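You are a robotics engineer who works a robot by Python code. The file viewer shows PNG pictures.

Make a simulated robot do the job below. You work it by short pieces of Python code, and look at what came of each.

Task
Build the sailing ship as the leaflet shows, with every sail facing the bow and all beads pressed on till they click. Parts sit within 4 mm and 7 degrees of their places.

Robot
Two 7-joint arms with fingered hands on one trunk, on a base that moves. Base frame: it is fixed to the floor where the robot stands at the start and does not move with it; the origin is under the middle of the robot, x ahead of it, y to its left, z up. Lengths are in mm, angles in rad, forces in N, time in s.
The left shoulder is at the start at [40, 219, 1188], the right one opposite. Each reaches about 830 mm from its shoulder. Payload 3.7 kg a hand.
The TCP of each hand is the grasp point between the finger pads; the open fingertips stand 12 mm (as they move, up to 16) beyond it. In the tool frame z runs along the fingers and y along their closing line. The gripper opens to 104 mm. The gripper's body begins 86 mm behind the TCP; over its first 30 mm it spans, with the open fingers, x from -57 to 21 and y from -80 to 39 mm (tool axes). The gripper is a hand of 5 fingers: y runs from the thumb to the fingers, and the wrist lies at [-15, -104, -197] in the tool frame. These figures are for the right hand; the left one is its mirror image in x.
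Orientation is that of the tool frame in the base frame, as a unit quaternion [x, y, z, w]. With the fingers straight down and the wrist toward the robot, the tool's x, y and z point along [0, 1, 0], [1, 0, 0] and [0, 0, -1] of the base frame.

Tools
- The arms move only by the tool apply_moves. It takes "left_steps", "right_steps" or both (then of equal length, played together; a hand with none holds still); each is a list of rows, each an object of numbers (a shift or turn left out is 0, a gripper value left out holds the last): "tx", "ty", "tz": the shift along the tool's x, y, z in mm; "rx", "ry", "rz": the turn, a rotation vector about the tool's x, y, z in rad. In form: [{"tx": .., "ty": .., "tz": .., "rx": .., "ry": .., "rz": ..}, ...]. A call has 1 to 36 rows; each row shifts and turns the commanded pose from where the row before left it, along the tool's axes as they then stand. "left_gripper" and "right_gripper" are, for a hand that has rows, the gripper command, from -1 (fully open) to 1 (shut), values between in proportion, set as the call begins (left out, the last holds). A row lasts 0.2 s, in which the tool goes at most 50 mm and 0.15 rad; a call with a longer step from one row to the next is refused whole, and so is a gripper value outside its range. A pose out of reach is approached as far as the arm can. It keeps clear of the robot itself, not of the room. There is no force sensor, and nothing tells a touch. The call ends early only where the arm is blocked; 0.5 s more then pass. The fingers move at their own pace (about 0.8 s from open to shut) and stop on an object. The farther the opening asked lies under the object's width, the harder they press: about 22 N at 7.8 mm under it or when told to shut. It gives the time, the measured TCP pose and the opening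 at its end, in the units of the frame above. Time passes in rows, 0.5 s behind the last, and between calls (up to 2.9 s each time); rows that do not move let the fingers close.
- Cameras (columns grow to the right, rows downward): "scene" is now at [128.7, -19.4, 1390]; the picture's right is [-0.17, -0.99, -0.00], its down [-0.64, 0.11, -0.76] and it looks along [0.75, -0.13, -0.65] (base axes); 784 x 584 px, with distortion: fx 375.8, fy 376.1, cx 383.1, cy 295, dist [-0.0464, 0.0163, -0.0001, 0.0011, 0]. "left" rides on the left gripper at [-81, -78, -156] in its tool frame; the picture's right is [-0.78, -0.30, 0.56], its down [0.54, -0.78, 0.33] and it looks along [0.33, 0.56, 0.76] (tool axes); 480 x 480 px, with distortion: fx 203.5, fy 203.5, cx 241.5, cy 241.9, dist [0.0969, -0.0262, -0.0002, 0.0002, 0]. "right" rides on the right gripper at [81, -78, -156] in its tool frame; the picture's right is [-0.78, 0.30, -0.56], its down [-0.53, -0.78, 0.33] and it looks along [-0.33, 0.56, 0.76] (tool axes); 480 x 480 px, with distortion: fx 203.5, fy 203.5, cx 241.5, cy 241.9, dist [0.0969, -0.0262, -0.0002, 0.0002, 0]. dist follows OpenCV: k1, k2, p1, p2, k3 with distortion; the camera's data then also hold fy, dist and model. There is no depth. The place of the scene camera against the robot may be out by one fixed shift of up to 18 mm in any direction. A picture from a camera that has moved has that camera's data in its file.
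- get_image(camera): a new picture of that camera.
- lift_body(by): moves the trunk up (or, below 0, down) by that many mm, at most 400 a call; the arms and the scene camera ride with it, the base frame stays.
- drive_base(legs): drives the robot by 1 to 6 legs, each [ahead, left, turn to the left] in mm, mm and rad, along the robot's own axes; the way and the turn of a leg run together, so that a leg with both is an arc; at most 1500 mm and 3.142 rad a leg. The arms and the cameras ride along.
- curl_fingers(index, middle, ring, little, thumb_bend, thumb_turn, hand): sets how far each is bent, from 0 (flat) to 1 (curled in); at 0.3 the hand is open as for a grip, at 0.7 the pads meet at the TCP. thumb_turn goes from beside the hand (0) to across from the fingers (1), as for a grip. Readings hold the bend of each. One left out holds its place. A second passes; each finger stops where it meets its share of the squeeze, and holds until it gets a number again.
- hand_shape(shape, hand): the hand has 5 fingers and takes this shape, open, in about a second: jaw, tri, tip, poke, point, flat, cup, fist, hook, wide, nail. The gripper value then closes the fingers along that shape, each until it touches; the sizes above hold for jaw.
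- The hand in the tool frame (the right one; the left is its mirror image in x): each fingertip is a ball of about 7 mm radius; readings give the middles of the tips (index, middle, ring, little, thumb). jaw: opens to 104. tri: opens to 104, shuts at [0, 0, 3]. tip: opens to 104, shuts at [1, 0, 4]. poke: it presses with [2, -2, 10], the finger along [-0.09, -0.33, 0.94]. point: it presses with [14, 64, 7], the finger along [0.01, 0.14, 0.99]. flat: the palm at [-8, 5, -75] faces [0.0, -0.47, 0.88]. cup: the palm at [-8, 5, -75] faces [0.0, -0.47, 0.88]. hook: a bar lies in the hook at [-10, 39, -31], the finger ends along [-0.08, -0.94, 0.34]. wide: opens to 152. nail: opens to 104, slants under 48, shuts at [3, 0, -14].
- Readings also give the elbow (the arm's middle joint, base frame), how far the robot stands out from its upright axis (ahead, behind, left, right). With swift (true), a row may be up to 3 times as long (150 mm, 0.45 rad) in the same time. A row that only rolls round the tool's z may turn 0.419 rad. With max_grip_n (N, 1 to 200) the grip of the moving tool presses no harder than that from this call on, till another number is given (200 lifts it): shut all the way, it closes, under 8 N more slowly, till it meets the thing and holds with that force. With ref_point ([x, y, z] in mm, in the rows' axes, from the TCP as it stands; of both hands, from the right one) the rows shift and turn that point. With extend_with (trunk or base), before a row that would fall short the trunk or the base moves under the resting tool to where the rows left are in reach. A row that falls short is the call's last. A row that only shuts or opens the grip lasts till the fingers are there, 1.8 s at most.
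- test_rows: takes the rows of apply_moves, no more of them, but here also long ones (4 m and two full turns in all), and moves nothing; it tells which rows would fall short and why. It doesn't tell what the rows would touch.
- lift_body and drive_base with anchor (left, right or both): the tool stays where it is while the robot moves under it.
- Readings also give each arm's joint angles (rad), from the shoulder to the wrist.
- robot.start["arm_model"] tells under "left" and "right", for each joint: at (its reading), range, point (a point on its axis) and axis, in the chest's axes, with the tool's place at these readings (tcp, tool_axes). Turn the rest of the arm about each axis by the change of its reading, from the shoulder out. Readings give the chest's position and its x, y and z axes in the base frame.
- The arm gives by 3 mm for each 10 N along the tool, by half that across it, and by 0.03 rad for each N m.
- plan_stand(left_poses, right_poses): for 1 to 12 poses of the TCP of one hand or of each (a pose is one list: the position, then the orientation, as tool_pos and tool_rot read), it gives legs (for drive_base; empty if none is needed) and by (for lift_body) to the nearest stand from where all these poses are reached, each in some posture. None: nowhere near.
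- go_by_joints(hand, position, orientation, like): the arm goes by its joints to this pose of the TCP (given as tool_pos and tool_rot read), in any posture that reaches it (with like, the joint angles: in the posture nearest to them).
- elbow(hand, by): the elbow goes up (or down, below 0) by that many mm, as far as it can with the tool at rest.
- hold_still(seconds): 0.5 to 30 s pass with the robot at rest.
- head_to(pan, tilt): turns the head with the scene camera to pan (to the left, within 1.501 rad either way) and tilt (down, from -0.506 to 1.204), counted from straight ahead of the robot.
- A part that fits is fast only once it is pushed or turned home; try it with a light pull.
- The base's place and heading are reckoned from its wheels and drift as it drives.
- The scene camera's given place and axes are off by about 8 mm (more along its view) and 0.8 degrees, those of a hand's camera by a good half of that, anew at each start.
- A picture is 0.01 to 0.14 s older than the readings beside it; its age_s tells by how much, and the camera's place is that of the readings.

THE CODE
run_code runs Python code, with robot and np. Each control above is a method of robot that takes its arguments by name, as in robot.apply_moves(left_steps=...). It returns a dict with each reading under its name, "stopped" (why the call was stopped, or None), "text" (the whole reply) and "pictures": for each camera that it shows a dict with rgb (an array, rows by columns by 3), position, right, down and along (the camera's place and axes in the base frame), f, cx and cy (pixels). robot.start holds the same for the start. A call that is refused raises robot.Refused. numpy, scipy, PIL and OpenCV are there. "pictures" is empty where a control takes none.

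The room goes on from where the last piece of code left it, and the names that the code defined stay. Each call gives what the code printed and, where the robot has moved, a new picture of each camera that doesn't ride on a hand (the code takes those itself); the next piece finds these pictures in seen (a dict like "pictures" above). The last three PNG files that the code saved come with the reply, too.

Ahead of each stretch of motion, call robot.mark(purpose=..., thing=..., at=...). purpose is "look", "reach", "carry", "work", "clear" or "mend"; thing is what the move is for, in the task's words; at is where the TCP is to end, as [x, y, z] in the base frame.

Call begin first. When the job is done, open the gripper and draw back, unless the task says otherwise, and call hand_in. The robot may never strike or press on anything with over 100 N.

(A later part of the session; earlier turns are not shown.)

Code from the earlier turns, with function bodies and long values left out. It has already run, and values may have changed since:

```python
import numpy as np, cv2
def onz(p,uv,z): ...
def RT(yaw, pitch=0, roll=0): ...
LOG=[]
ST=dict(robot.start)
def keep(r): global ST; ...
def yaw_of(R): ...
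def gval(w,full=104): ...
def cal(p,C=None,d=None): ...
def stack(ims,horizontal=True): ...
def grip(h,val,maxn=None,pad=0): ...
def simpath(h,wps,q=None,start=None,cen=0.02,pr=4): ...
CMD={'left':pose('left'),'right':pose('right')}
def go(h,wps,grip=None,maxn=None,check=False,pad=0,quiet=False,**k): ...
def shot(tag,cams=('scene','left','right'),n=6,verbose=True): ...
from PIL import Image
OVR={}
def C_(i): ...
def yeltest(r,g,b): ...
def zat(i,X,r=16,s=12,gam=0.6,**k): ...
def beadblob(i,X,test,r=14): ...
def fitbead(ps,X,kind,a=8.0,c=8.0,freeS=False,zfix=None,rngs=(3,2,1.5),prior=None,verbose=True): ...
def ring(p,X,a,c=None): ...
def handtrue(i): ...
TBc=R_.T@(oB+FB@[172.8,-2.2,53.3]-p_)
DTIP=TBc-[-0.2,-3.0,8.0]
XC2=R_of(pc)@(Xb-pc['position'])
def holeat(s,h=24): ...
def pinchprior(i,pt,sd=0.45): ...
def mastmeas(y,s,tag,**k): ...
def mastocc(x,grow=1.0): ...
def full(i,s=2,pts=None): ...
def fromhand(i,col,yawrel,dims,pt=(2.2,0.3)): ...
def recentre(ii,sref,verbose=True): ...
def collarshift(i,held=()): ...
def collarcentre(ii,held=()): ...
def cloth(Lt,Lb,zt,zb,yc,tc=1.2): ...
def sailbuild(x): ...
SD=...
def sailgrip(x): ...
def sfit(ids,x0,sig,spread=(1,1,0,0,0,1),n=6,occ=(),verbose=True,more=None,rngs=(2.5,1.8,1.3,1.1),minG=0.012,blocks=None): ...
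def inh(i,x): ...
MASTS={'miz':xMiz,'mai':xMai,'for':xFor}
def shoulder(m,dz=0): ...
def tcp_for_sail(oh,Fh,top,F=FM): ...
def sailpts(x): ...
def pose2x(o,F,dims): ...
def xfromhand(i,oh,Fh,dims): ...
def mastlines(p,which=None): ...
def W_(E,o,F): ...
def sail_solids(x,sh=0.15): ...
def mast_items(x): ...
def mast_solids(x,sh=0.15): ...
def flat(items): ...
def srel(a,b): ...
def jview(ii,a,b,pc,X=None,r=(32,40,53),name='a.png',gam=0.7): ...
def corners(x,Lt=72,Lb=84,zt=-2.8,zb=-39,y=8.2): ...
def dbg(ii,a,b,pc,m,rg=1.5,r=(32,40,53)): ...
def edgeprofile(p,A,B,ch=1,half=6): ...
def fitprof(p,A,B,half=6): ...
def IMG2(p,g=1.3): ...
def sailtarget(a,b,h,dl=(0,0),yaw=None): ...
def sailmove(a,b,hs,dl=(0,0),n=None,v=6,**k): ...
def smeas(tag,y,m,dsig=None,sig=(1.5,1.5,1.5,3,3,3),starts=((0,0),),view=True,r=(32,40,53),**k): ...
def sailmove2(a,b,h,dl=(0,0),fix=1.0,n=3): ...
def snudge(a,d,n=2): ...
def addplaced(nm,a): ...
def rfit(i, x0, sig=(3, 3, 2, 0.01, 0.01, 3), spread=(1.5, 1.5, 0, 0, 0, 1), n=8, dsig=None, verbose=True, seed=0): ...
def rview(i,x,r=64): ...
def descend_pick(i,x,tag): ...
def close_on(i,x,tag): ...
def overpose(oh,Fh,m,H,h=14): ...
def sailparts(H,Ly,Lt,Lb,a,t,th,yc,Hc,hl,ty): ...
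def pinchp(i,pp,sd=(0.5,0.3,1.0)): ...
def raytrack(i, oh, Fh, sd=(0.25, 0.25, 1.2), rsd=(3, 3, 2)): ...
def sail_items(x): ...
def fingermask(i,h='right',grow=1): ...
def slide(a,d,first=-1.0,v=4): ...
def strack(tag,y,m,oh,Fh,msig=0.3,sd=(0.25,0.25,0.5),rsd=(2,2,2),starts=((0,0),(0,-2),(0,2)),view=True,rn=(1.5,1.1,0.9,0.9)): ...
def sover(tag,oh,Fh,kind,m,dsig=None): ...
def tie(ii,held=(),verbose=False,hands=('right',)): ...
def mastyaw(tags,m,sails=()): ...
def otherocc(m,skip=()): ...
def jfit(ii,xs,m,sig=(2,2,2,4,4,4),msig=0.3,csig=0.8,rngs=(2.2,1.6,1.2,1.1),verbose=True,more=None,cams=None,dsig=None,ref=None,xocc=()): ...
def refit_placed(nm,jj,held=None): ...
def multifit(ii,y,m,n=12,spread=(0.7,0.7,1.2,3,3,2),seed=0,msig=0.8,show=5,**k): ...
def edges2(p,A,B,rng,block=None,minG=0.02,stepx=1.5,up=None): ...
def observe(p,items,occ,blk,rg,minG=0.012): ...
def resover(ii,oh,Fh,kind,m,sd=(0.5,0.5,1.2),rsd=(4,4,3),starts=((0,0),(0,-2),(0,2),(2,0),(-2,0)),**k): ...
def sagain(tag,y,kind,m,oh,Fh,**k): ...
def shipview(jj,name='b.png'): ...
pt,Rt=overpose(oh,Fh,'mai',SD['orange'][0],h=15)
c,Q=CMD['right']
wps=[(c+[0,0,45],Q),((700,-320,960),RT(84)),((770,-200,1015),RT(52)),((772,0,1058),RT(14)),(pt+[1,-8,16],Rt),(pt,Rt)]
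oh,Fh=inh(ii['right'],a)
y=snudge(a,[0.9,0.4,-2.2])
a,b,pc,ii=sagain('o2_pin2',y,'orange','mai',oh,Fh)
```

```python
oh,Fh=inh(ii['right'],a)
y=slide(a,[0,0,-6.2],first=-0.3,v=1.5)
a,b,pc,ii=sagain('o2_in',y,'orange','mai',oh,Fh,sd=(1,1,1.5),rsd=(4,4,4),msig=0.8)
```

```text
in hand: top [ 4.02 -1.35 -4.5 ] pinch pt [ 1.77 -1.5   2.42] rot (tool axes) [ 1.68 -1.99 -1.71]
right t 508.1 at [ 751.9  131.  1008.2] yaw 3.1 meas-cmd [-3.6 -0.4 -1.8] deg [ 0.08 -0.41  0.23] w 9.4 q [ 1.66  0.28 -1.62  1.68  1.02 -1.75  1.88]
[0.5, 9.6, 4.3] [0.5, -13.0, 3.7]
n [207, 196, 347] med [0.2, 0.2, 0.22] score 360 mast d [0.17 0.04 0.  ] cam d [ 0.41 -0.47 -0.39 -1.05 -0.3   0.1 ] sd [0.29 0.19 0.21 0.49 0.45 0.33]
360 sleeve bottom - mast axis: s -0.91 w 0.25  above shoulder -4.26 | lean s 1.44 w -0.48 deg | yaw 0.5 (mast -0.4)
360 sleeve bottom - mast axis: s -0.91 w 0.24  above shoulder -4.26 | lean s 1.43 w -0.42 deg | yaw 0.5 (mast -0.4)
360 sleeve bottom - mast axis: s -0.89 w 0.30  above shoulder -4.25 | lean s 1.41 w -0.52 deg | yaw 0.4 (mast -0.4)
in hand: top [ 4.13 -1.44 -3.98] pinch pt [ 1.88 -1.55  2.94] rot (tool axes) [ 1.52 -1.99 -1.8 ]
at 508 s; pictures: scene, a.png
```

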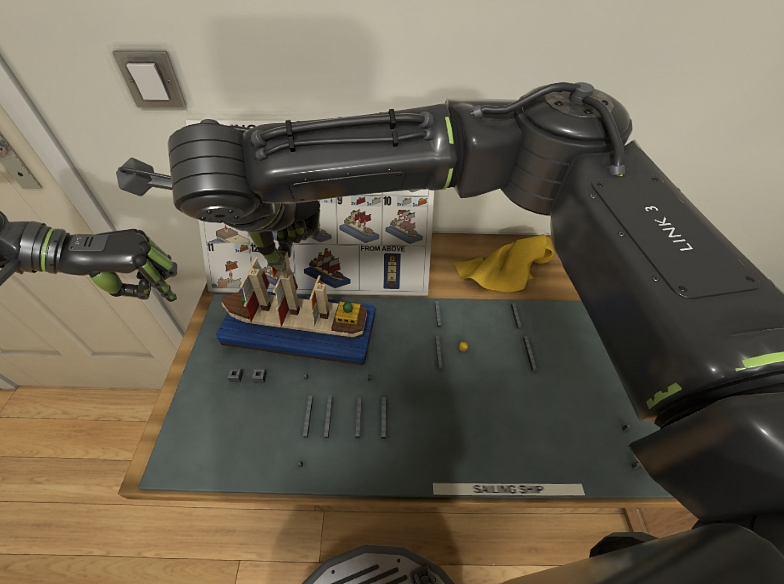

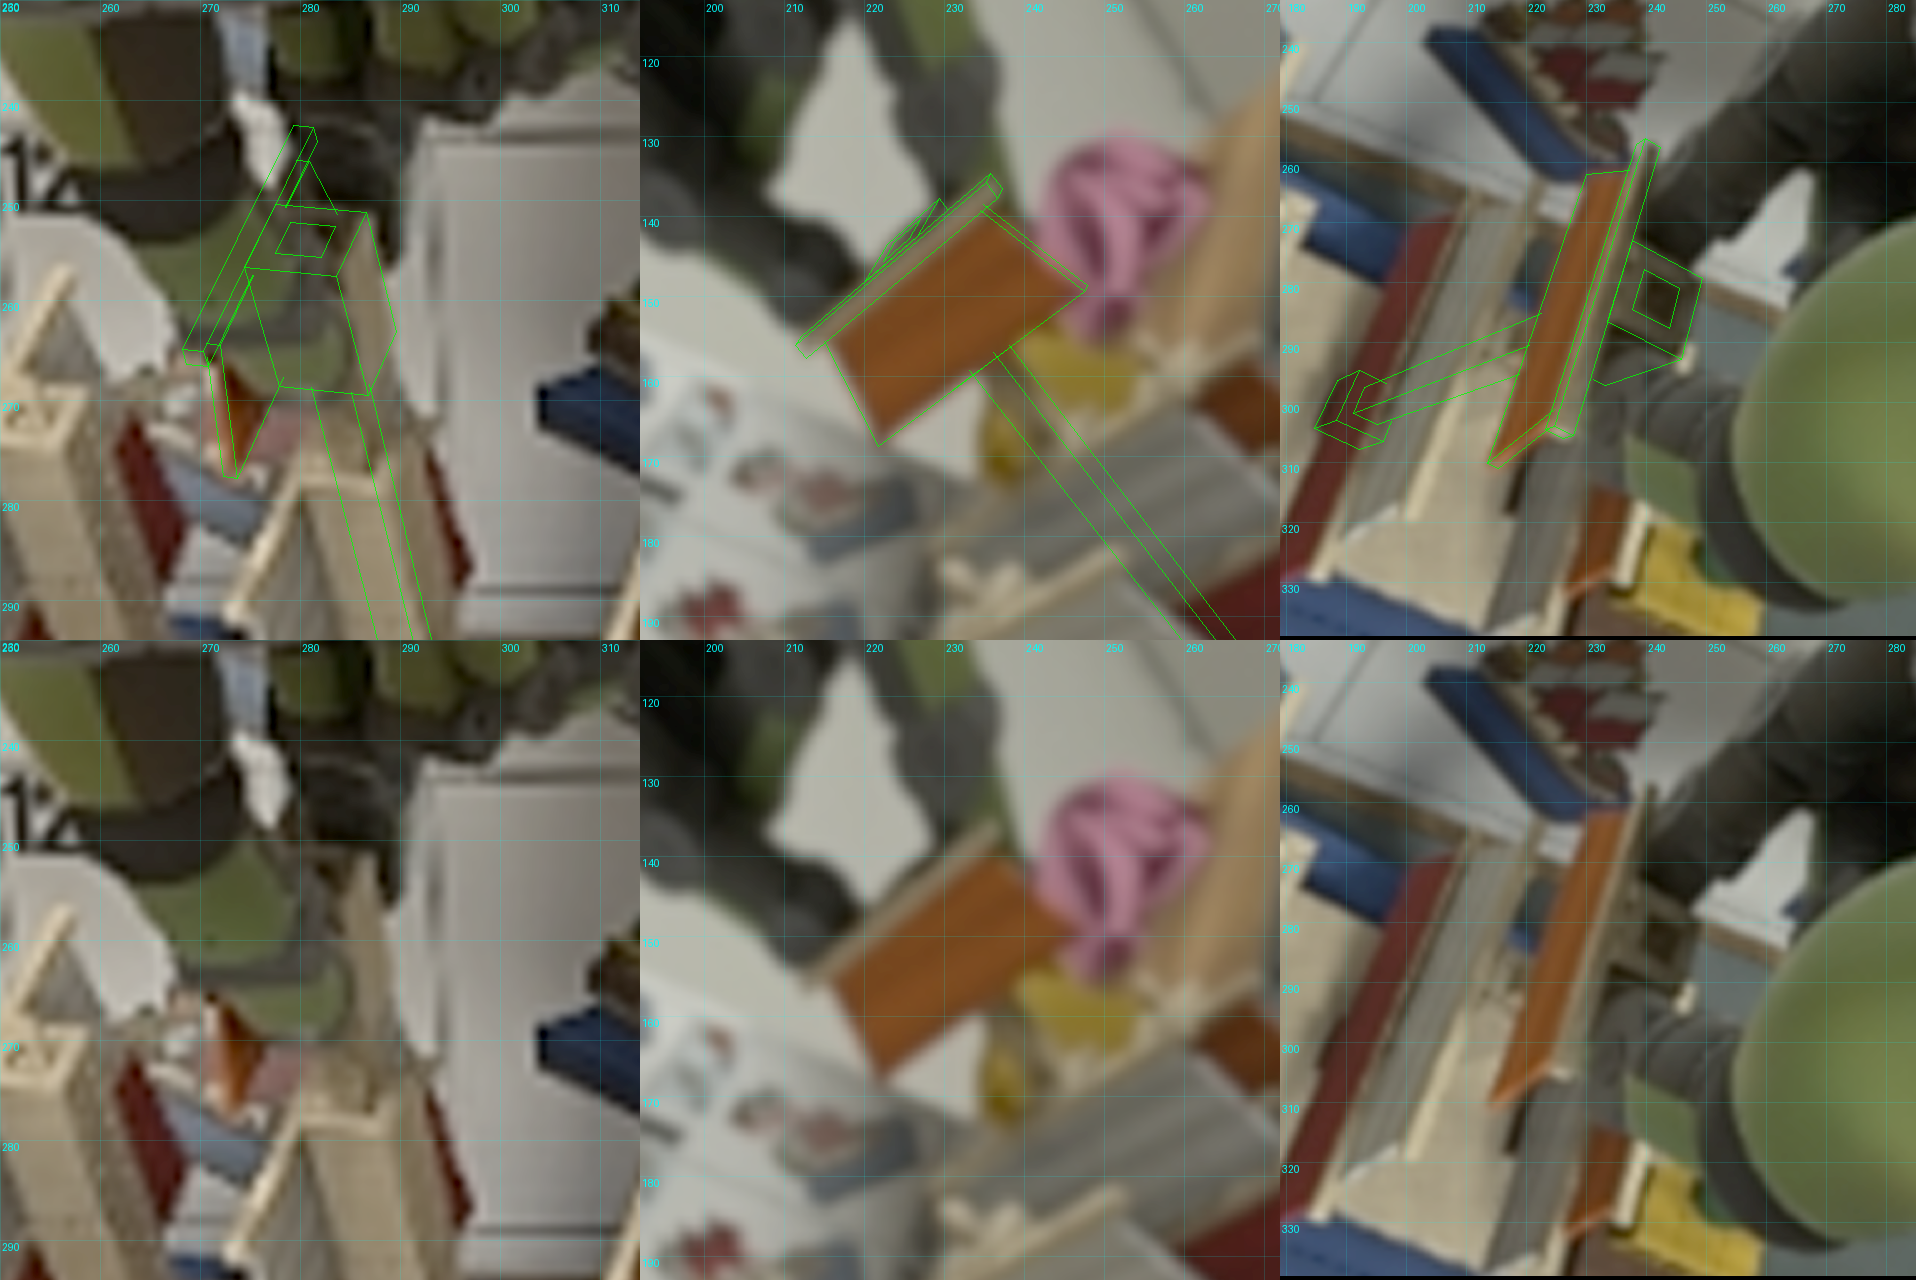

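```python
b0=MASTS['mai'].copy(); b0[5]=5.2
oh,Fh=inh(ii['right'],a)
y=sailmove(a,b0,[-10,-21.5],dl=(-0.2,0.1))
a,b,pc,ii=sagain('o2_dn2',y,'orange','mai',oh,Fh,sd=(1,1,1.5),rsd=(4,4,4),msig=0.8)
```

```text
in hand: top [ 4.13 -1.44 -3.98] pinch pt [ 1.88 -1.55  2.94] rot (tool axes) [ 1.52 -1.99 -1.8 ]
right t 509.2 at [751.7 130.9 993.1] yaw 2.4 meas-cmd [-3.6 -0.9  0.3] deg [-0.15 -0.18  0.03] w 9.4 q [ 1.62  0.28 -1.63  1.69  0.98 -1.73  1.92]
[0.5, 9.6, 4.3] [0.5, -13.0, 3.7]
n [181, 164, 348] med [0.17, 0.22, 0.21] score 337 mast d [-0.14  0.44 -0.  ] cam d [ 0.33 -0.74 -0.25 -0.85 -0.73  0.73] sd [0.29 0.19 0.21 0.46 0.49 0.33]
337 sleeve bottom - mast axis: s -0.27 w 0.90  above shoulder -20.88 | lean s -0.29 w -0.14 deg | yaw -0.9 (mast -0.4)
338 sleeve bottom - mast axis: s -0.30 w 0.88  above shoulder -20.88 | lean s -0.31 w -0.10 deg | yaw -0.9 (mast -0.4)
338 sleeve bottom - mast axis: s -0.31 w 0.91  above shoulder -20.88 | lean s -0.31 w -0.21 deg | yaw -0.9 (mast -0.4)
in hand: top [ 4.05 -1.54 -3.4 ] pinch pt [ 1.86 -1.73  3.54] rot (tool axes) [ 1.88 -1.55 -1.05]
at 509 s; pictures: scene, a.png
```

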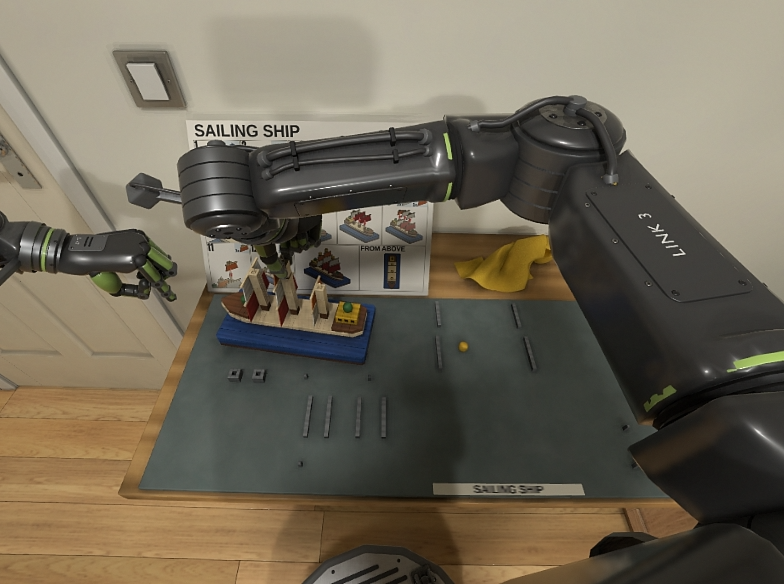

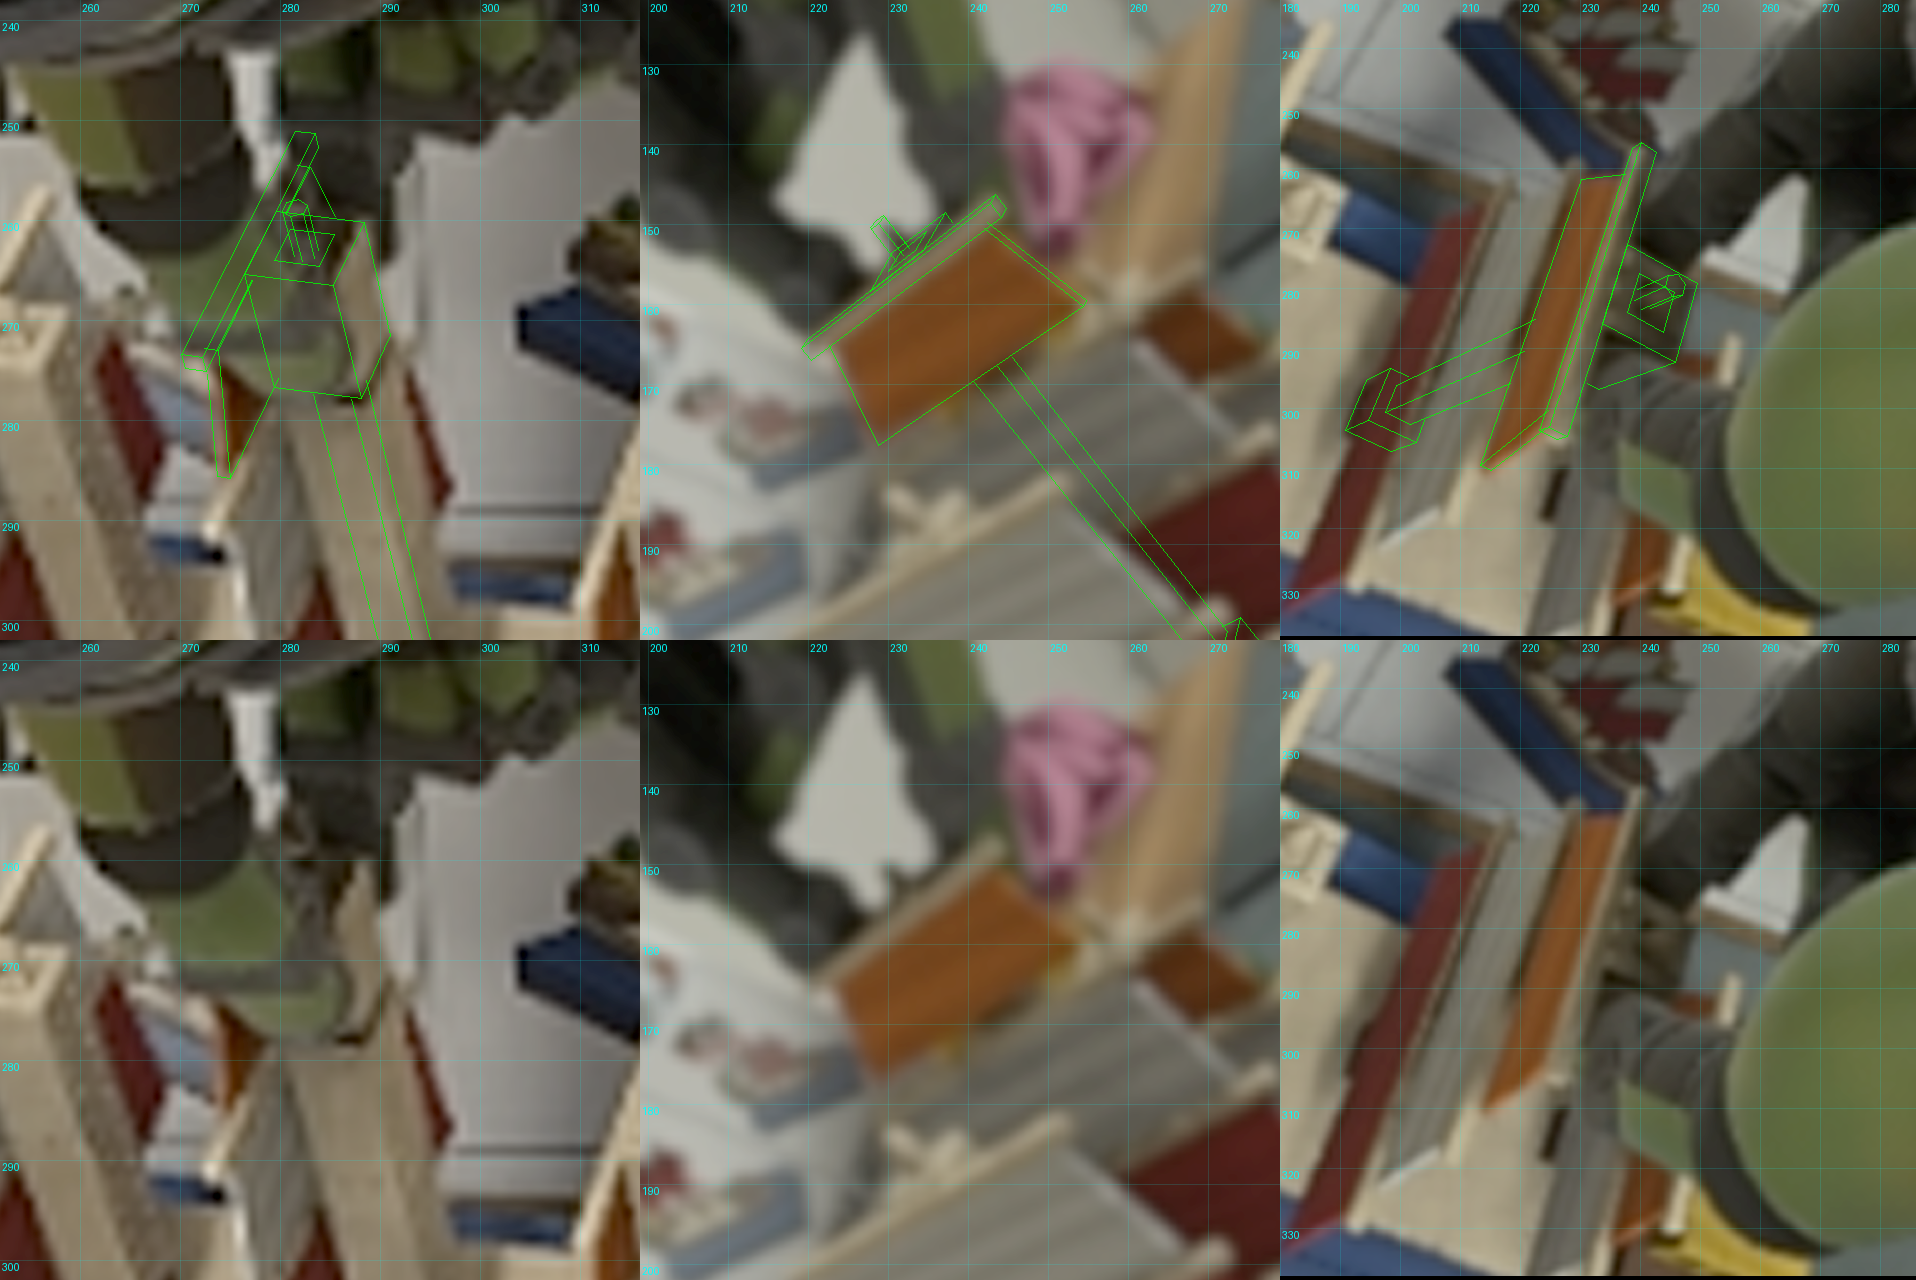

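```python
c,Q=CMD['right']
robot.mark(purpose='clear',thing='orange sail',at=[float(v) for v in c+[0,0,45]])
grip('right',gval(28),pad=1)
ii=shot('o2_rel',verbose=False,n=8)
y=a.copy(); y[2]-=3.5
tie(ii,[sailpts(y)])
rs=[]
for dz in (-1,0,1):
    z=y.copy(); z[2]+=dz
    rs.append(jfit(ii,z,'mai',verbose=False,rngs=(2.5,2.0,1.5,1.0,0.9),msig=0.8)); print(round(rs[-1][3]),end=' '); srel(*rs[-1][:2])
a,b,pc,sc=max(rs,key=lambda q:q[3]); jview(ii,a,b,pc)
addplaced('orange_mai',a)
```

```text
right [751.5 131.  993.2] yaw 2.6 z-axis [ 0.019  0.029 -0.999] w 27.4 q [ 1.62  0.28 -1.63  1.7   0.98 -1.73  1.92] elbow [741.4, -173.0, 1203.2]
t 510.8 stopped None chest [294.4, -119.0, 1187.5]
[[0.4, 20.6, 3.6], [-8.0, -3.8, -47.1], [-24.7, -5.1, -55.8], [-37.3, -7.8, -62.0], [0.3, -21.9, 3.2]]
315 sleeve bottom - mast axis: s 0.38 w 0.87  above shoulder -24.41 | lean s -3.54 w -0.86 deg | yaw 0.1 (mast -0.4)
314 sleeve bottom - mast axis: s 0.38 w 0.85  above shoulder -24.36 | lean s -3.52 w -0.84 deg | yaw 0.1 (mast -0.4)
314 sleeve bottom - mast axis: s 0.36 w 0.82  above shoulder -24.35 | lean s -3.47 w -0.79 deg | yaw 0.1 (mast -0.4)
at 511 s; pictures: scene, a.png
```

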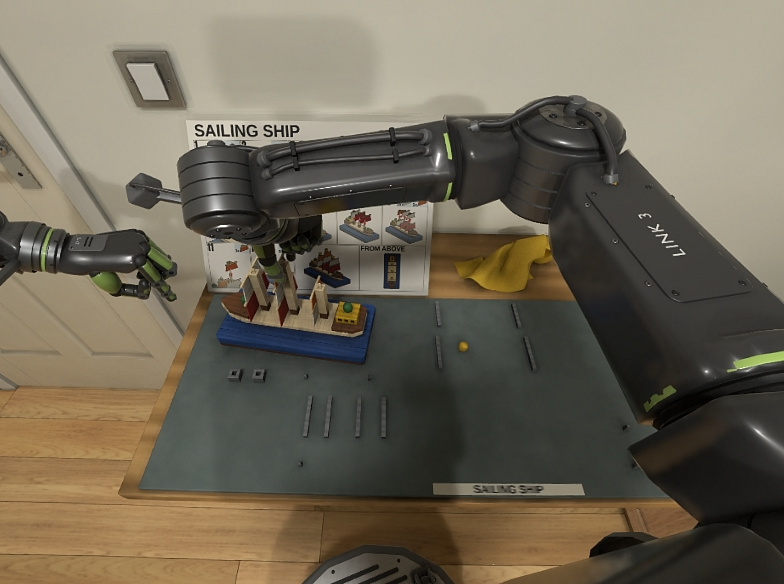

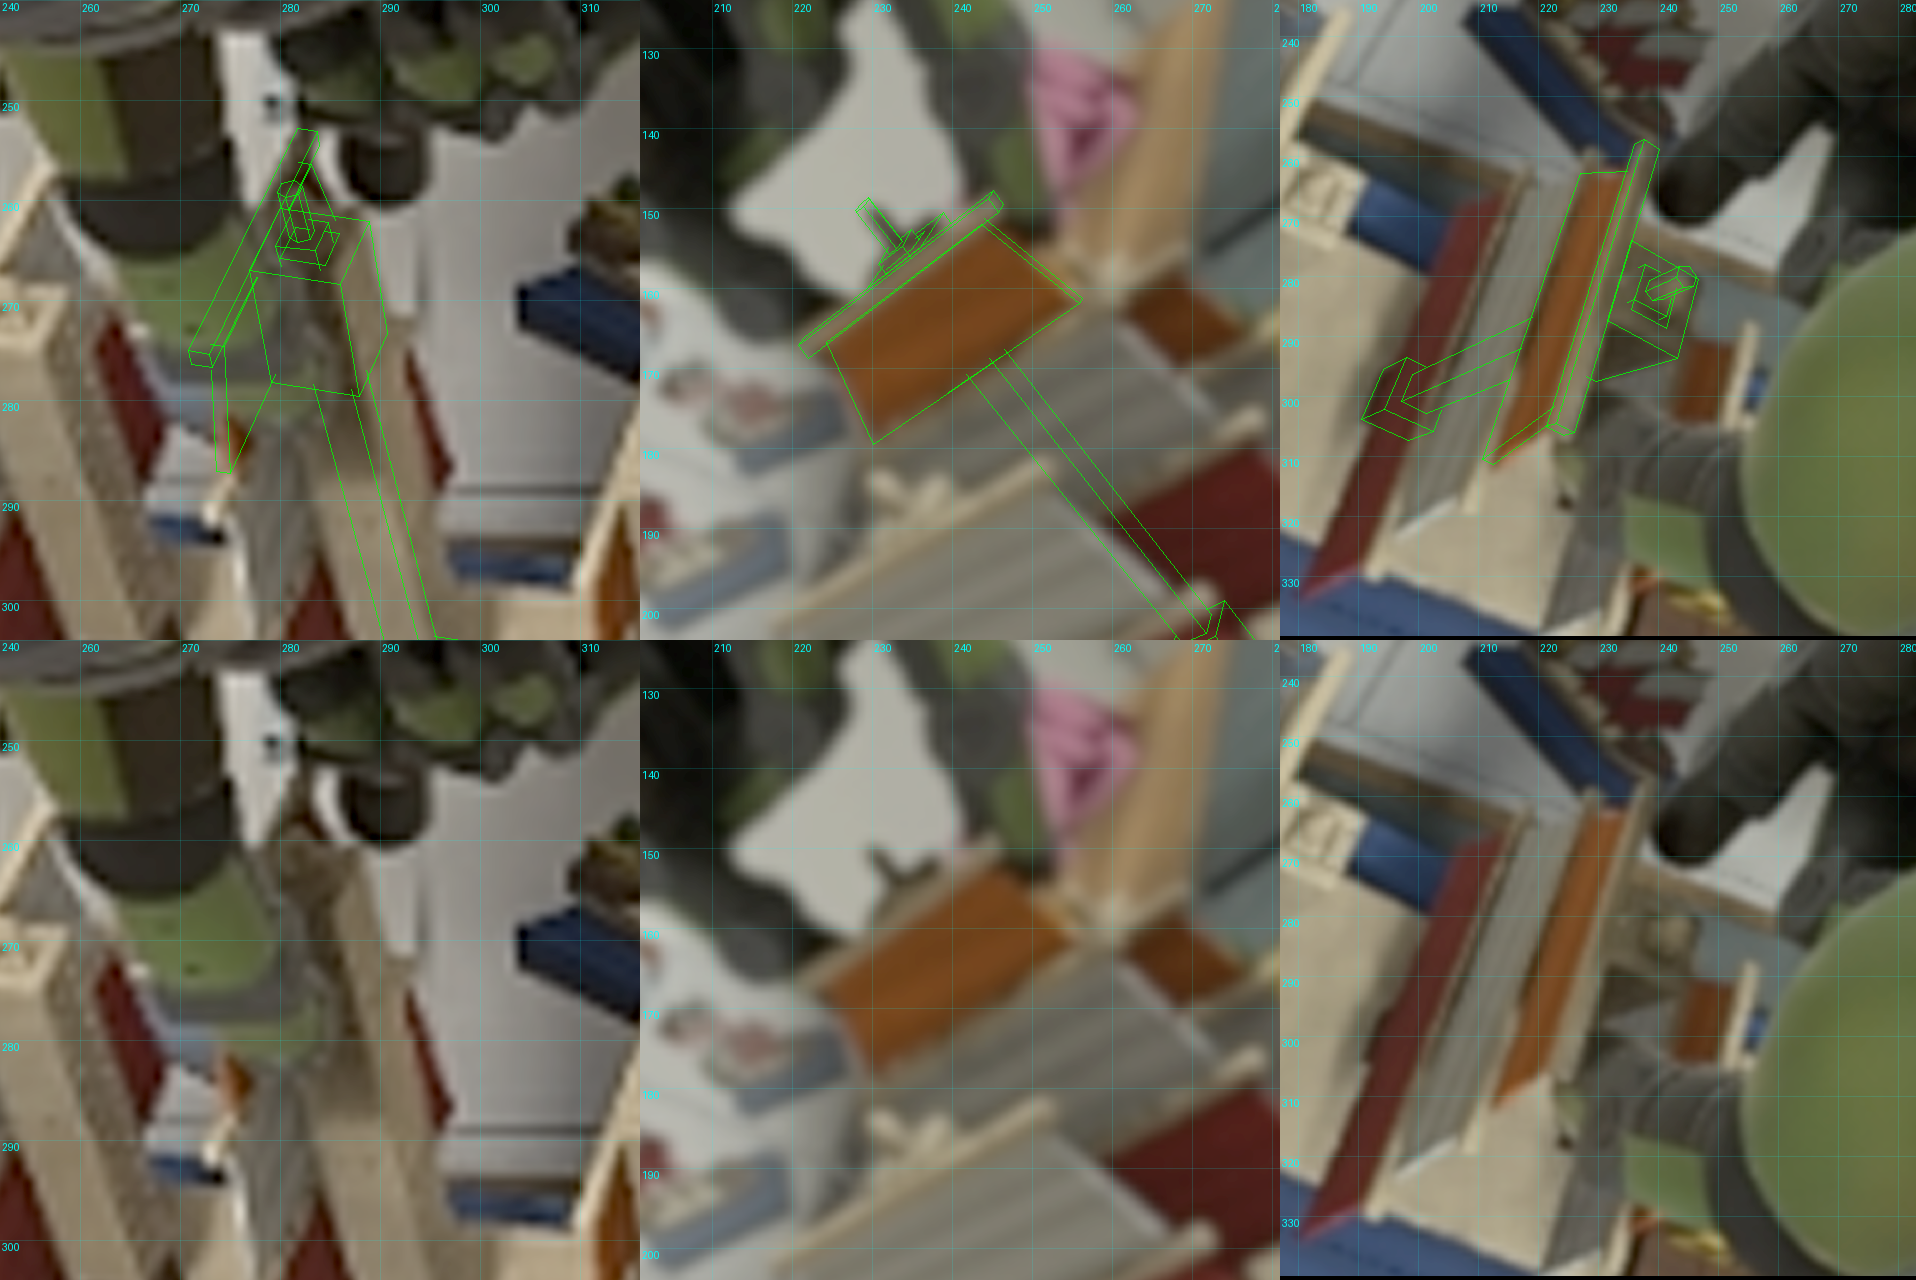

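```python
tags=[]
for k in (LOG.keys() if isinstance(LOG,dict) else range(len(LOG))):
    e=LOG[k]; t=e.get('tag')
    if not tags or tags[-1][0]!=t: tags.append([t,[]])
    tags[-1][1].append((k,e.get('cam')))
print(LOG[tags[0][1][0][0]].keys())
print([t[0] for t in tags])
```

```text
dict_keys(['position', 'right', 'down', 'along', 'f', 'cx', 'cy', 'fy', 'dist', 'model', 'age_s', 'rgb', 'cam', 'st', 'tag', 'id', 'g', 'f32'])
['start', 'headdown', 'predrive', 'stand', 'turn90', 'prered', 'gripred', 'gripred2', 'regripred', 'gripred3', 'liftred', 'redover', 'redpre', 'redin1', 'redin2', 'reddown', 'wayblack', 'preblack', 'gripblack', 'reblack', 'gripblack2', 'liftblack', 'nailblack', 'naildown', 'naillift', 'nailhold', 'blackover', 'blkpre', 'blkin0', 'blkin1', 'blkdown', 'blkpress', 'blkpress2', 'blkpress3', 'blkre0', 'blkre1', 'blkre2', 'lefthold0', 'lefthold1', 'deep1', 'deep2', 'deep3', 'deep4', 'deep5', 'point0', 'pre_peg', 'peg1', 'peg2', 'peg3', 'peg4', 'peg5', 'peg6', 'peg7', 'poke0', 'poke1', 'poke2', 'poke3', 'free1', 'sp0', 'sp1', 'sp2', 'sp3', 'sp4', 'rk0', 'rk1', 'rk2', 'blkseated', 'tanhover', 'tanlift', 'tanover', 'tanpre', 'tan49', 'tan49b', 'tan43', 'tan40', 'tandrop', 'qhover', 'qlift', 'qover', 'qpre', 'q50', 'q50b', 'q50c', 'qdrop', 'fhover', 'flift', 'fover', 'fpre', 'f38', 'fseated', 'chover', 'cover', 'cpre', 'c53', 'cseated', 'g1hover', 'g1lift', 'g1over', 'g1in', 'g1press', 'g1free', 'g1top', 'press_state', 'g1_after_press', 'g1_pull_hover', 'g1_pull_closed', 'g1_pull_up', 'g2_hover', 'g2_down', 'g2_closed', 'g2_up', 'g2_hover_pin', 'g2_over_pin', 'g2_on_pin', 'g2_down_pin', 'g2_released', 'g2_press', 'g2_press2', 'g2_pressed', 'g2_pull_closed', 'g2_pull_up', 'ms_hover', 'ms_down', 'ms_closed', 'ms_up', 'ms_hover_deck', 'ms_4', 'ms_2', 'ms_2b',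 'ms_in', 'ms_re', 'ms_re2', 'ms_re3', 'ms_re4', 'ms_in2', 'ms_in3', 'ms_in4', 'ms_released', 'mm_hover', 'mm_down', 'mm_up', 'mm_hover_deck', 'mm_2', 'mm_3', 'mm_4', 'mm_5', 'mm_6', 'mm_in', 'mm_in2', 'mm_in3', 'mt_hover', 'mt_down', 'mt_closed', 'mt_up', 'mt_hover_deck', 'mt_2', 'mt_3', 'mt_in', 'mt_4', 'mt_5', 'mt_6', 'mt_7', 'mt_in2', 'tall_in8', 'tall_seated', 'tall_free', 'r1_hover', 'r1_down', 'r1_grip', 'r1_over', 'r1_pin', 'r1_pin2', 'r1_pin3', 'r1_in', 'r1_low', 'r1_free', 'w1_hover', 'w1_down', 'w1_grip', 'w1_over', 'w1_pin', 'w1_pin2', 'w1_in', 'w1_free', 'r2_hover', 'r2_down', 'r2_grip', 'r2_over', 'r2_pin', 'r2_pin2', 'r2_pin3', 'r2_in', 'r2_free', 'o1_hover', 'o1_down', 'o1_grip', 'o1_grip2', 'o1_lift', 'o1_over', 'o1_pin', 'o1_pin2', 'o1_in', 'o1_free', 'w3_hover', 'w3_down', 'w3_grip', 'w3_over', 'w3_pin', 'w3_pin2', 'w3_in', 'w3_free', 'w2_hover', 'ship_a', 'w2_down', 'w2_grip', 'w2_over', 'w2_pin', 'w2_in', 'w2_dn', 'w2_rel', 'o2_hov', 'o2_dn', 'o2_cl', 'o2_over', 'o2_pin', 'o2_pin2', 'o2_in', 'o2_dn2', 'o2_rel']
at 511 s; pictures: none, as the robot has not moved
```

```python
ims=[]
for t,l in tags:
    if t and t.startswith('g2'):
        d=dict((c,k) for k,c in l); st=LOG[l[0][0]]['st']
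        print(t,[c for k,c in l],np.round(st['right_tool_pos'],1) if 'right_tool_pos' in st else '',st.get('right_opening',None),st['right_fingertips'])
print([k for k in st.keys()])
print(TBc,XC2 if 'XC2' in globals() else None, DTIP)
```

```text
g2_hover ['right'] [ 663.6 -604.8  873.6] None [[8.4, 22.8, 4.0], [-9.3, 23.8, 3.8], [-25.1, -7.1, -54.8], [-35.8, -8.1, -62.2], [0.6, -22.6, 3.2]]
g2_down ['right'] [ 671.5 -606.3  851.9] None [[8.4, 22.8, 4.0], [-9.3, 23.8, 3.8], [-25.1, -7.1, -54.8], [-35.8, -8.1, -62.2], [0.6, -22.6, 3.2]]
g2_closed ['right'] [ 670.8 -604.4  851.8] None [[9.2, 5.9, 3.6], [-8.4, 8.0, 4.0], [-25.2, -7.0, -57.2], [-36.4, -7.8, -62.9], [1.0, -16.3, 2.9]]
g2_up ['right'] [ 670.6 -605.2  875.7] None [[9.1, 4.6, 4.4], [-9.4, 6.3, 3.4], [-24.9, -5.9, -64.3], [-36.3, -5.6, -70.2], [0.0, -16.2, 3.2]]
g2_hover_pin ['scene', 'left', 'right'] [759.7  40.  937.1] None [[7.7, 4.9, 4.2], [-7.3, 7.4, 4.4], [-24.9, -4.0, -66.1], [-37.2, -5.6, -71.2], [-0.5, -15.5, 2.1]]
g2_over_pin ['scene', 'left', 'right'] [759.6  43.1 933.8] None [[9.3, 4.7, 4.5], [-7.3, 7.4, 4.4], [-25.1, -3.8, -64.8], [-37.1, -4.1, -70.4], [0.0, -14.9, 2.5]]
g2_on_pin ['scene', 'left', 'right'] [758.3  44.6 926.8] None [[9.3, 4.7, 4.5], [-7.3, 7.4, 4.4], [-25.1, -3.8, -64.8], [-37.1, -4.1, -70.4], [0.0, -14.9, 2.5]]
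g2_down_pin ['scene', 'left', 'right'] [758.2  43.7 919.9] None [[8.6, 3.8, 3.1], [-9.3, 4.2, 2.0], [-25.1, -3.8, -64.8], [-37.1, -4.1, -70.4], [-0.5, -11.3, 1.0]]
g2_released ['scene', 'left', 'right'] [753.4  43.5 937.8] None [[9.1, 19.3, 3.5], [-7.9, 18.7, 3.6], [-23.7, -7.1, -55.6], [-36.0, -8.9, -61.7], [0.5, -20.6, 3.3]]
g2_press ['scene', 'left', 'right'] [754.   43.5 929.4] None [[8.3, 9.7, 4.0], [-9.0, 2.9, 0.3], [-24.3, -7.0, -55.6], [-35.6, -7.7, -61.9], [0.0, -10.5, 2.6]]
g2_press2 ['right'] [754.2  42.4 929.4] None [[8.7, 8.9, 4.1], [-9.3, 3.8, 0.5], [-24.3, -7.0, -55.6], [-35.6, -7.7, -61.9], [0.1, -9.0, 3.1]]
g2_pressed ['scene', 'left', 'right'] [757.8  44.5 933.1] None [[7.9, 22.3, 4.1], [-8.1, 21.8, 3.2], [-24.3, -7.0, -55.6], [-35.6, -7.7, -61.9], [0.8, -22.9, 2.9]]
g2_pull_closed ['scene', 'left', 'right'] [758.   44.3 923.1] None [[8.9, 7.5, 5.0], [-9.1, 7.7, 4.1], [-24.9, -7.0, -59.3], [-36.2, -7.4, -66.4], [0.3, -14.1, 3.2]]
g2_pull_up ['scene', 'left', 'right'] [758.9  42.2 928.5] None [[9.3, 7.4, 4.7], [-9.2, 7.5, 3.7], [-24.5, -5.7, -60.4], [-36.8, -7.3, -66.1], [-0.3, -12.7, 2.9]]
['stopped', 'time', 'left_tool_pos', 'left_tool_rot', 'left_width', 'left_shape', 'left_bend', 'left_fingertips', 'left_joint angles', 'left_elbow', 'right_tool_pos', 'right_tool_rot', 'right_width', 'right_shape', 'right_bend', 'right_fingertips', 'right_joint angles', 'right_elbow', 'trunk travel left (down, up)', 'robot x, y, heading', 'stands out', 'chest position', 'chest axes', 'head pan, tilt', "left joints allow a turn about the tool's z of", "right joints allow a turn about the tool's z of"]
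[ 1.09830809 -1.72185263  8.32354198] [ -3.30252974  42.25049305 192.77947544] [1.29830809 1.27814737 0.        ]
at 511 s; pictures: none, as the robot has not moved
```

```python
TG={t:dict((c,k) for k,c in l) for t,l in tags}
row=[]
for t in ['g2_hover','g2_closed','g2_up','g2_on_pin','g2_down_pin','g2_released','g2_press','g2_pull_closed']:
    i=TG[t]['right']; im=Image.fromarray(np.asarray(LOG[i]['rgb']).astype(np.uint8)).crop((200,240,280,330)).resize((480,540),Image.BICUBIC)
    row.append(im)
stack([stack(row[:4]),stack(row[4:])],horizontal=False).save('a.png')
for t in ['g2_on_pin','g2_down_pin','g2_released','g2_press','g2_pressed','g2_pull_closed','g2_pull_up']:
    i=TG[t]['right']; p,R=handtrue(i); print(t,np.round(p,1),round(yaw_of(R),1),np.round(R[:,2],3),LOG[i]['st']['right_width'])
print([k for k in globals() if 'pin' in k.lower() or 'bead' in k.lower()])
```

```text
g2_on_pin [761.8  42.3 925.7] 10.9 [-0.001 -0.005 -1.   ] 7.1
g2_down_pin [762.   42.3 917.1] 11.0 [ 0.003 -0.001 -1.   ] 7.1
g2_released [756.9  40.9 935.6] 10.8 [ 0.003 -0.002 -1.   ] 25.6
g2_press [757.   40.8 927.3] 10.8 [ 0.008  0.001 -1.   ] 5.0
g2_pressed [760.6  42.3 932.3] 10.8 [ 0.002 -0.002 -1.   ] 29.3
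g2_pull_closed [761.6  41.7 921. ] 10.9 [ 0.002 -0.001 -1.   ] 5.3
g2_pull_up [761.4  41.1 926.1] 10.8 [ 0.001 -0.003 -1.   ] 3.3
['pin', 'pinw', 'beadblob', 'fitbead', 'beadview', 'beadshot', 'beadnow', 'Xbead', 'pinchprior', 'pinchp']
at 511 s; pictures: a.png
```

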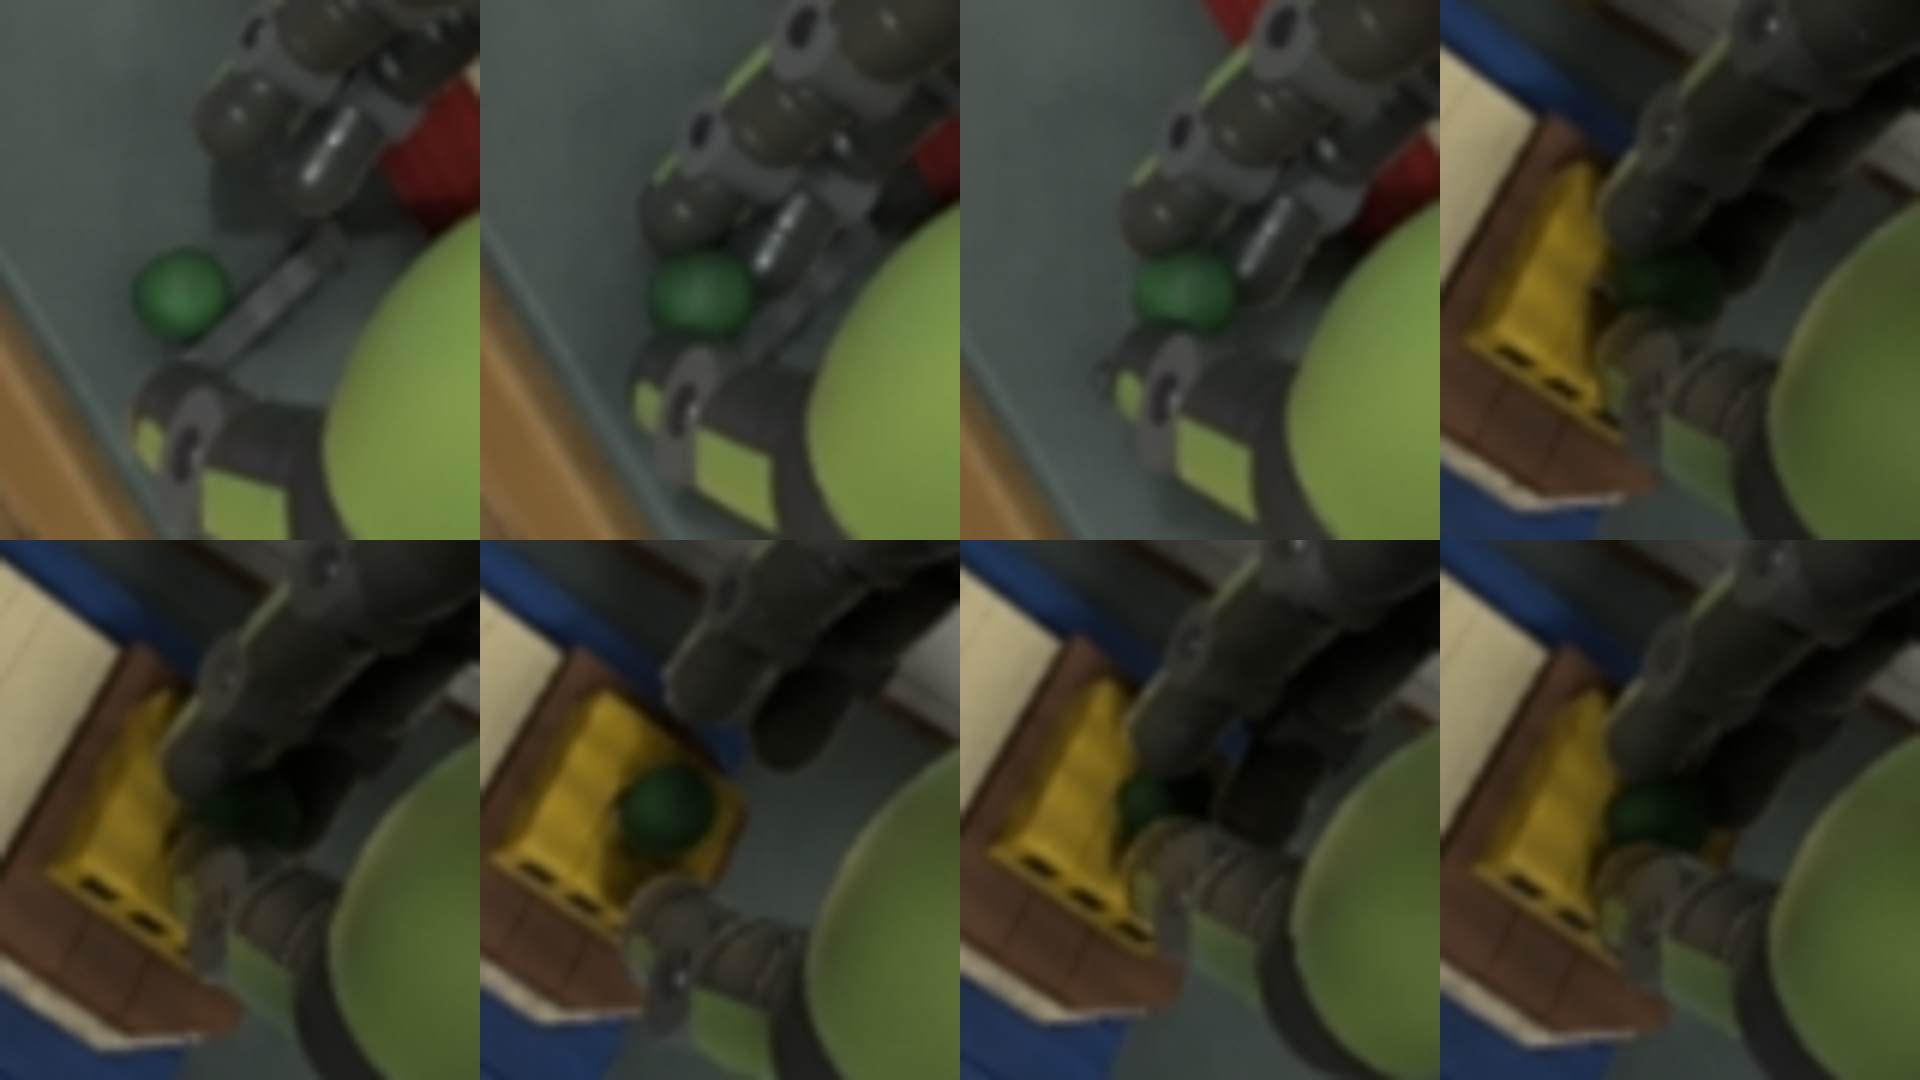

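```python
SAILMODE=False
i=ii['scene']
r=beadblob(i,[776,-150,843.5],yeltest); print(r)
X1=onz(C_(i),r[0],843.5); print(X1)
xb=fitbead([C_(i)],X1,'y',7.5,7.8,zfix=843.5)
zat(i,xb[:3],r=20,s=20,gam=0.6,lines=[ring(C_(i),xb[:3],7.5,7.8)]).save('a.png')
Rb=RT(35); ph=xb[:3]-Rb@TBc+[2,1,2]
c,Q=CMD['right']
wps=[(c+[0,0,48],Q),((765,20,1030),RT(14)),((776,-100,975),RT(29)),(ph+[0,0,50],Rb)]
simpath('right',wps,pr=3)
```

```text
(array([462.64935065, 346.2987013 ]), np.int64(77))
[ 779.86706774 -147.60868048  843.5       ]
bead [ 779.91 -147.89  843.5     7.51    7.8 ] n [36] med 0.89
[752. 131. 993.] 3 [ 1.63  0.28 -1.65  1.69  0.99 -1.72  1.92] err 0.0 elbow [ 741. -170. 1206.]
[ 755.  125. 1031.] 3 [ 1.72  0.31 -1.63  1.7   1.07 -1.73  1.88] err 0.0 elbow [ 742. -179. 1234.]
[ 759.   89. 1037.] 7 [ 1.77  0.43 -1.66  1.84  1.1  -1.68  1.84] err 0.0 elbow [ 751. -219. 1244.]
[ 763.   44. 1032.] 12 [ 1.79  0.59 -1.69  2.    1.1  -1.62  1.77] err 0.0 elbow [ 756. -270. 1247.]
[7.670e+02 1.000e+00 1.021e+03] 16 [ 1.8   0.76 -1.73  2.13  1.07 -1.55  1.68] err 0.0 elbow [ 755. -323. 1241.]
[ 770.  -40. 1002.] 22 [ 1.78  0.94 -1.77  2.24  1.   -1.44  1.57] err 0.0 elbow [ 745. -377. 1228.]
[774. -81. 983.] 27 [ 1.75  1.12 -1.81  2.32  0.94 -1.32  1.42] err 0.0 elbow [ 724. -430. 1212.]
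[ 778. -113.  955.] 31 [ 1.69  1.27 -1.86  2.35  0.85 -1.18  1.29] err 0.0 elbow [ 701. -469. 1197.]
[ 782. -138.  917.] 34 [ 1.6   1.36 -1.91  2.33  0.74 -1.03  1.21] err 0.0 elbow [ 682. -492. 1185.]
[ 784. -147.  904.] 35 [ 1.57  1.39 -1.92  2.31  0.71 -0.98  1.18] err 0.0 elbow [ 676. -499. 1182.]
at 511 s; pictures: a.png
```

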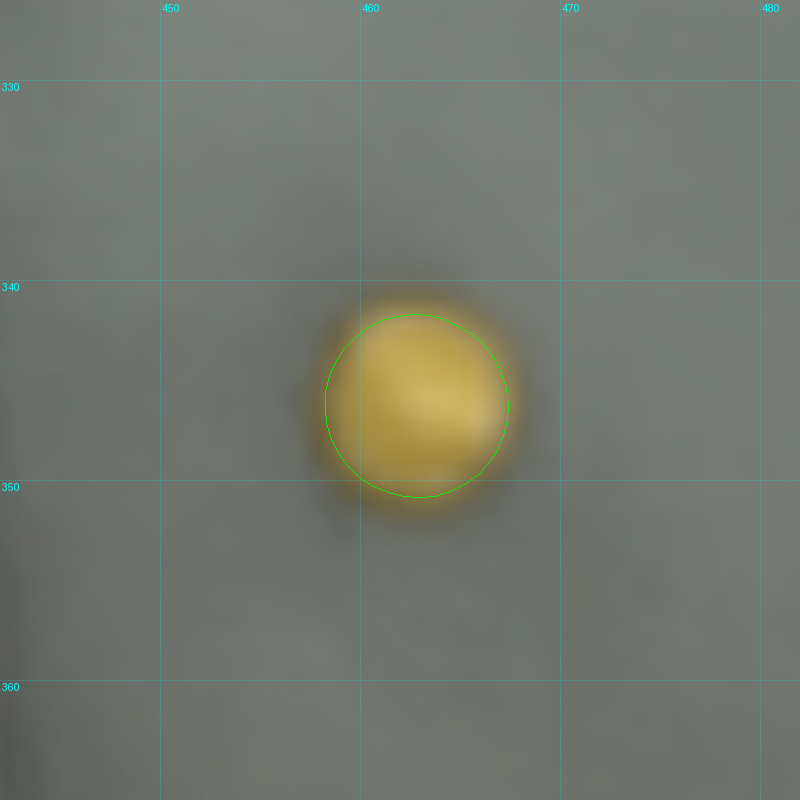

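```python
robot.mark(purpose='reach',thing='yellow bead',at=[float(v) for v in ph])
go('right',wps,check=True)
keep(robot.hand_shape(shape='tri',hand='right'))
go('right',[(ph+[0,0,22],Rb)],grip=gval(32),n=4,pad=1)
print(ST['right_fingertips'],ST['right_width'])
jj=shot('y1_hover',verbose=False,n=8); i=jj['right']; OVR[i]=cal(LOG[i],d=np.zeros(6))
r=beadblob(i,xb[:3],yeltest); X1=onz(C_(i),r[0],843.5); print(r,X1)
xr=fitbead([C_(i)],X1,'y',7.5,7.8,zfix=843.5,freeS=True)
p_,R_=handtrue(i); print('in hand',np.round(R_.T@(xr[:3]-p_),2))
stack([zat(i,xr[:3],r=20,s=20,gam=0.6,lines=[ring(C_(i),xr[:3],xr[3],xr[4])]),zat(i,xr[:3],r=50,s=8,gam=0.6)]).save('a.png')
```

```text
right t 514.2 at [ 781.9 -145.3  902.3] yaw 34.8 meas-cmd [-2.   1.5 -1.5] deg [-0.06 -0.36 -0.18] w 27.4 q [ 1.44  1.38 -1.79  2.33  0.69 -1.02  1.19]
right t 517.2 at [ 781.7 -145.7  874.3] yaw 34.9 meas-cmd [-2.2  1.1 -1.5] deg [-0.   -0.26 -0.13] w 32.3 q [ 1.37  1.36 -1.82  2.29  0.59 -0.97  1.25]
[[9.2, 23.2, 4.3], [-9.0, 22.3, 3.7], [-25.4, -7.3, -54.8], [-36.2, -7.6, -61.4], [0.3, -24.8, 3.0]] 32.3
(array([222.47058824, 292.79901961]), np.int64(204)) [ 777.75628468 -145.84340396  843.5       ]
bead [ 777.55 -145.97  843.5     8.34   10.63] n [36] med 0.17
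in hand [ 2.29 -4.42 32.8 ]
at 517 s; pictures: scene, a.png
```

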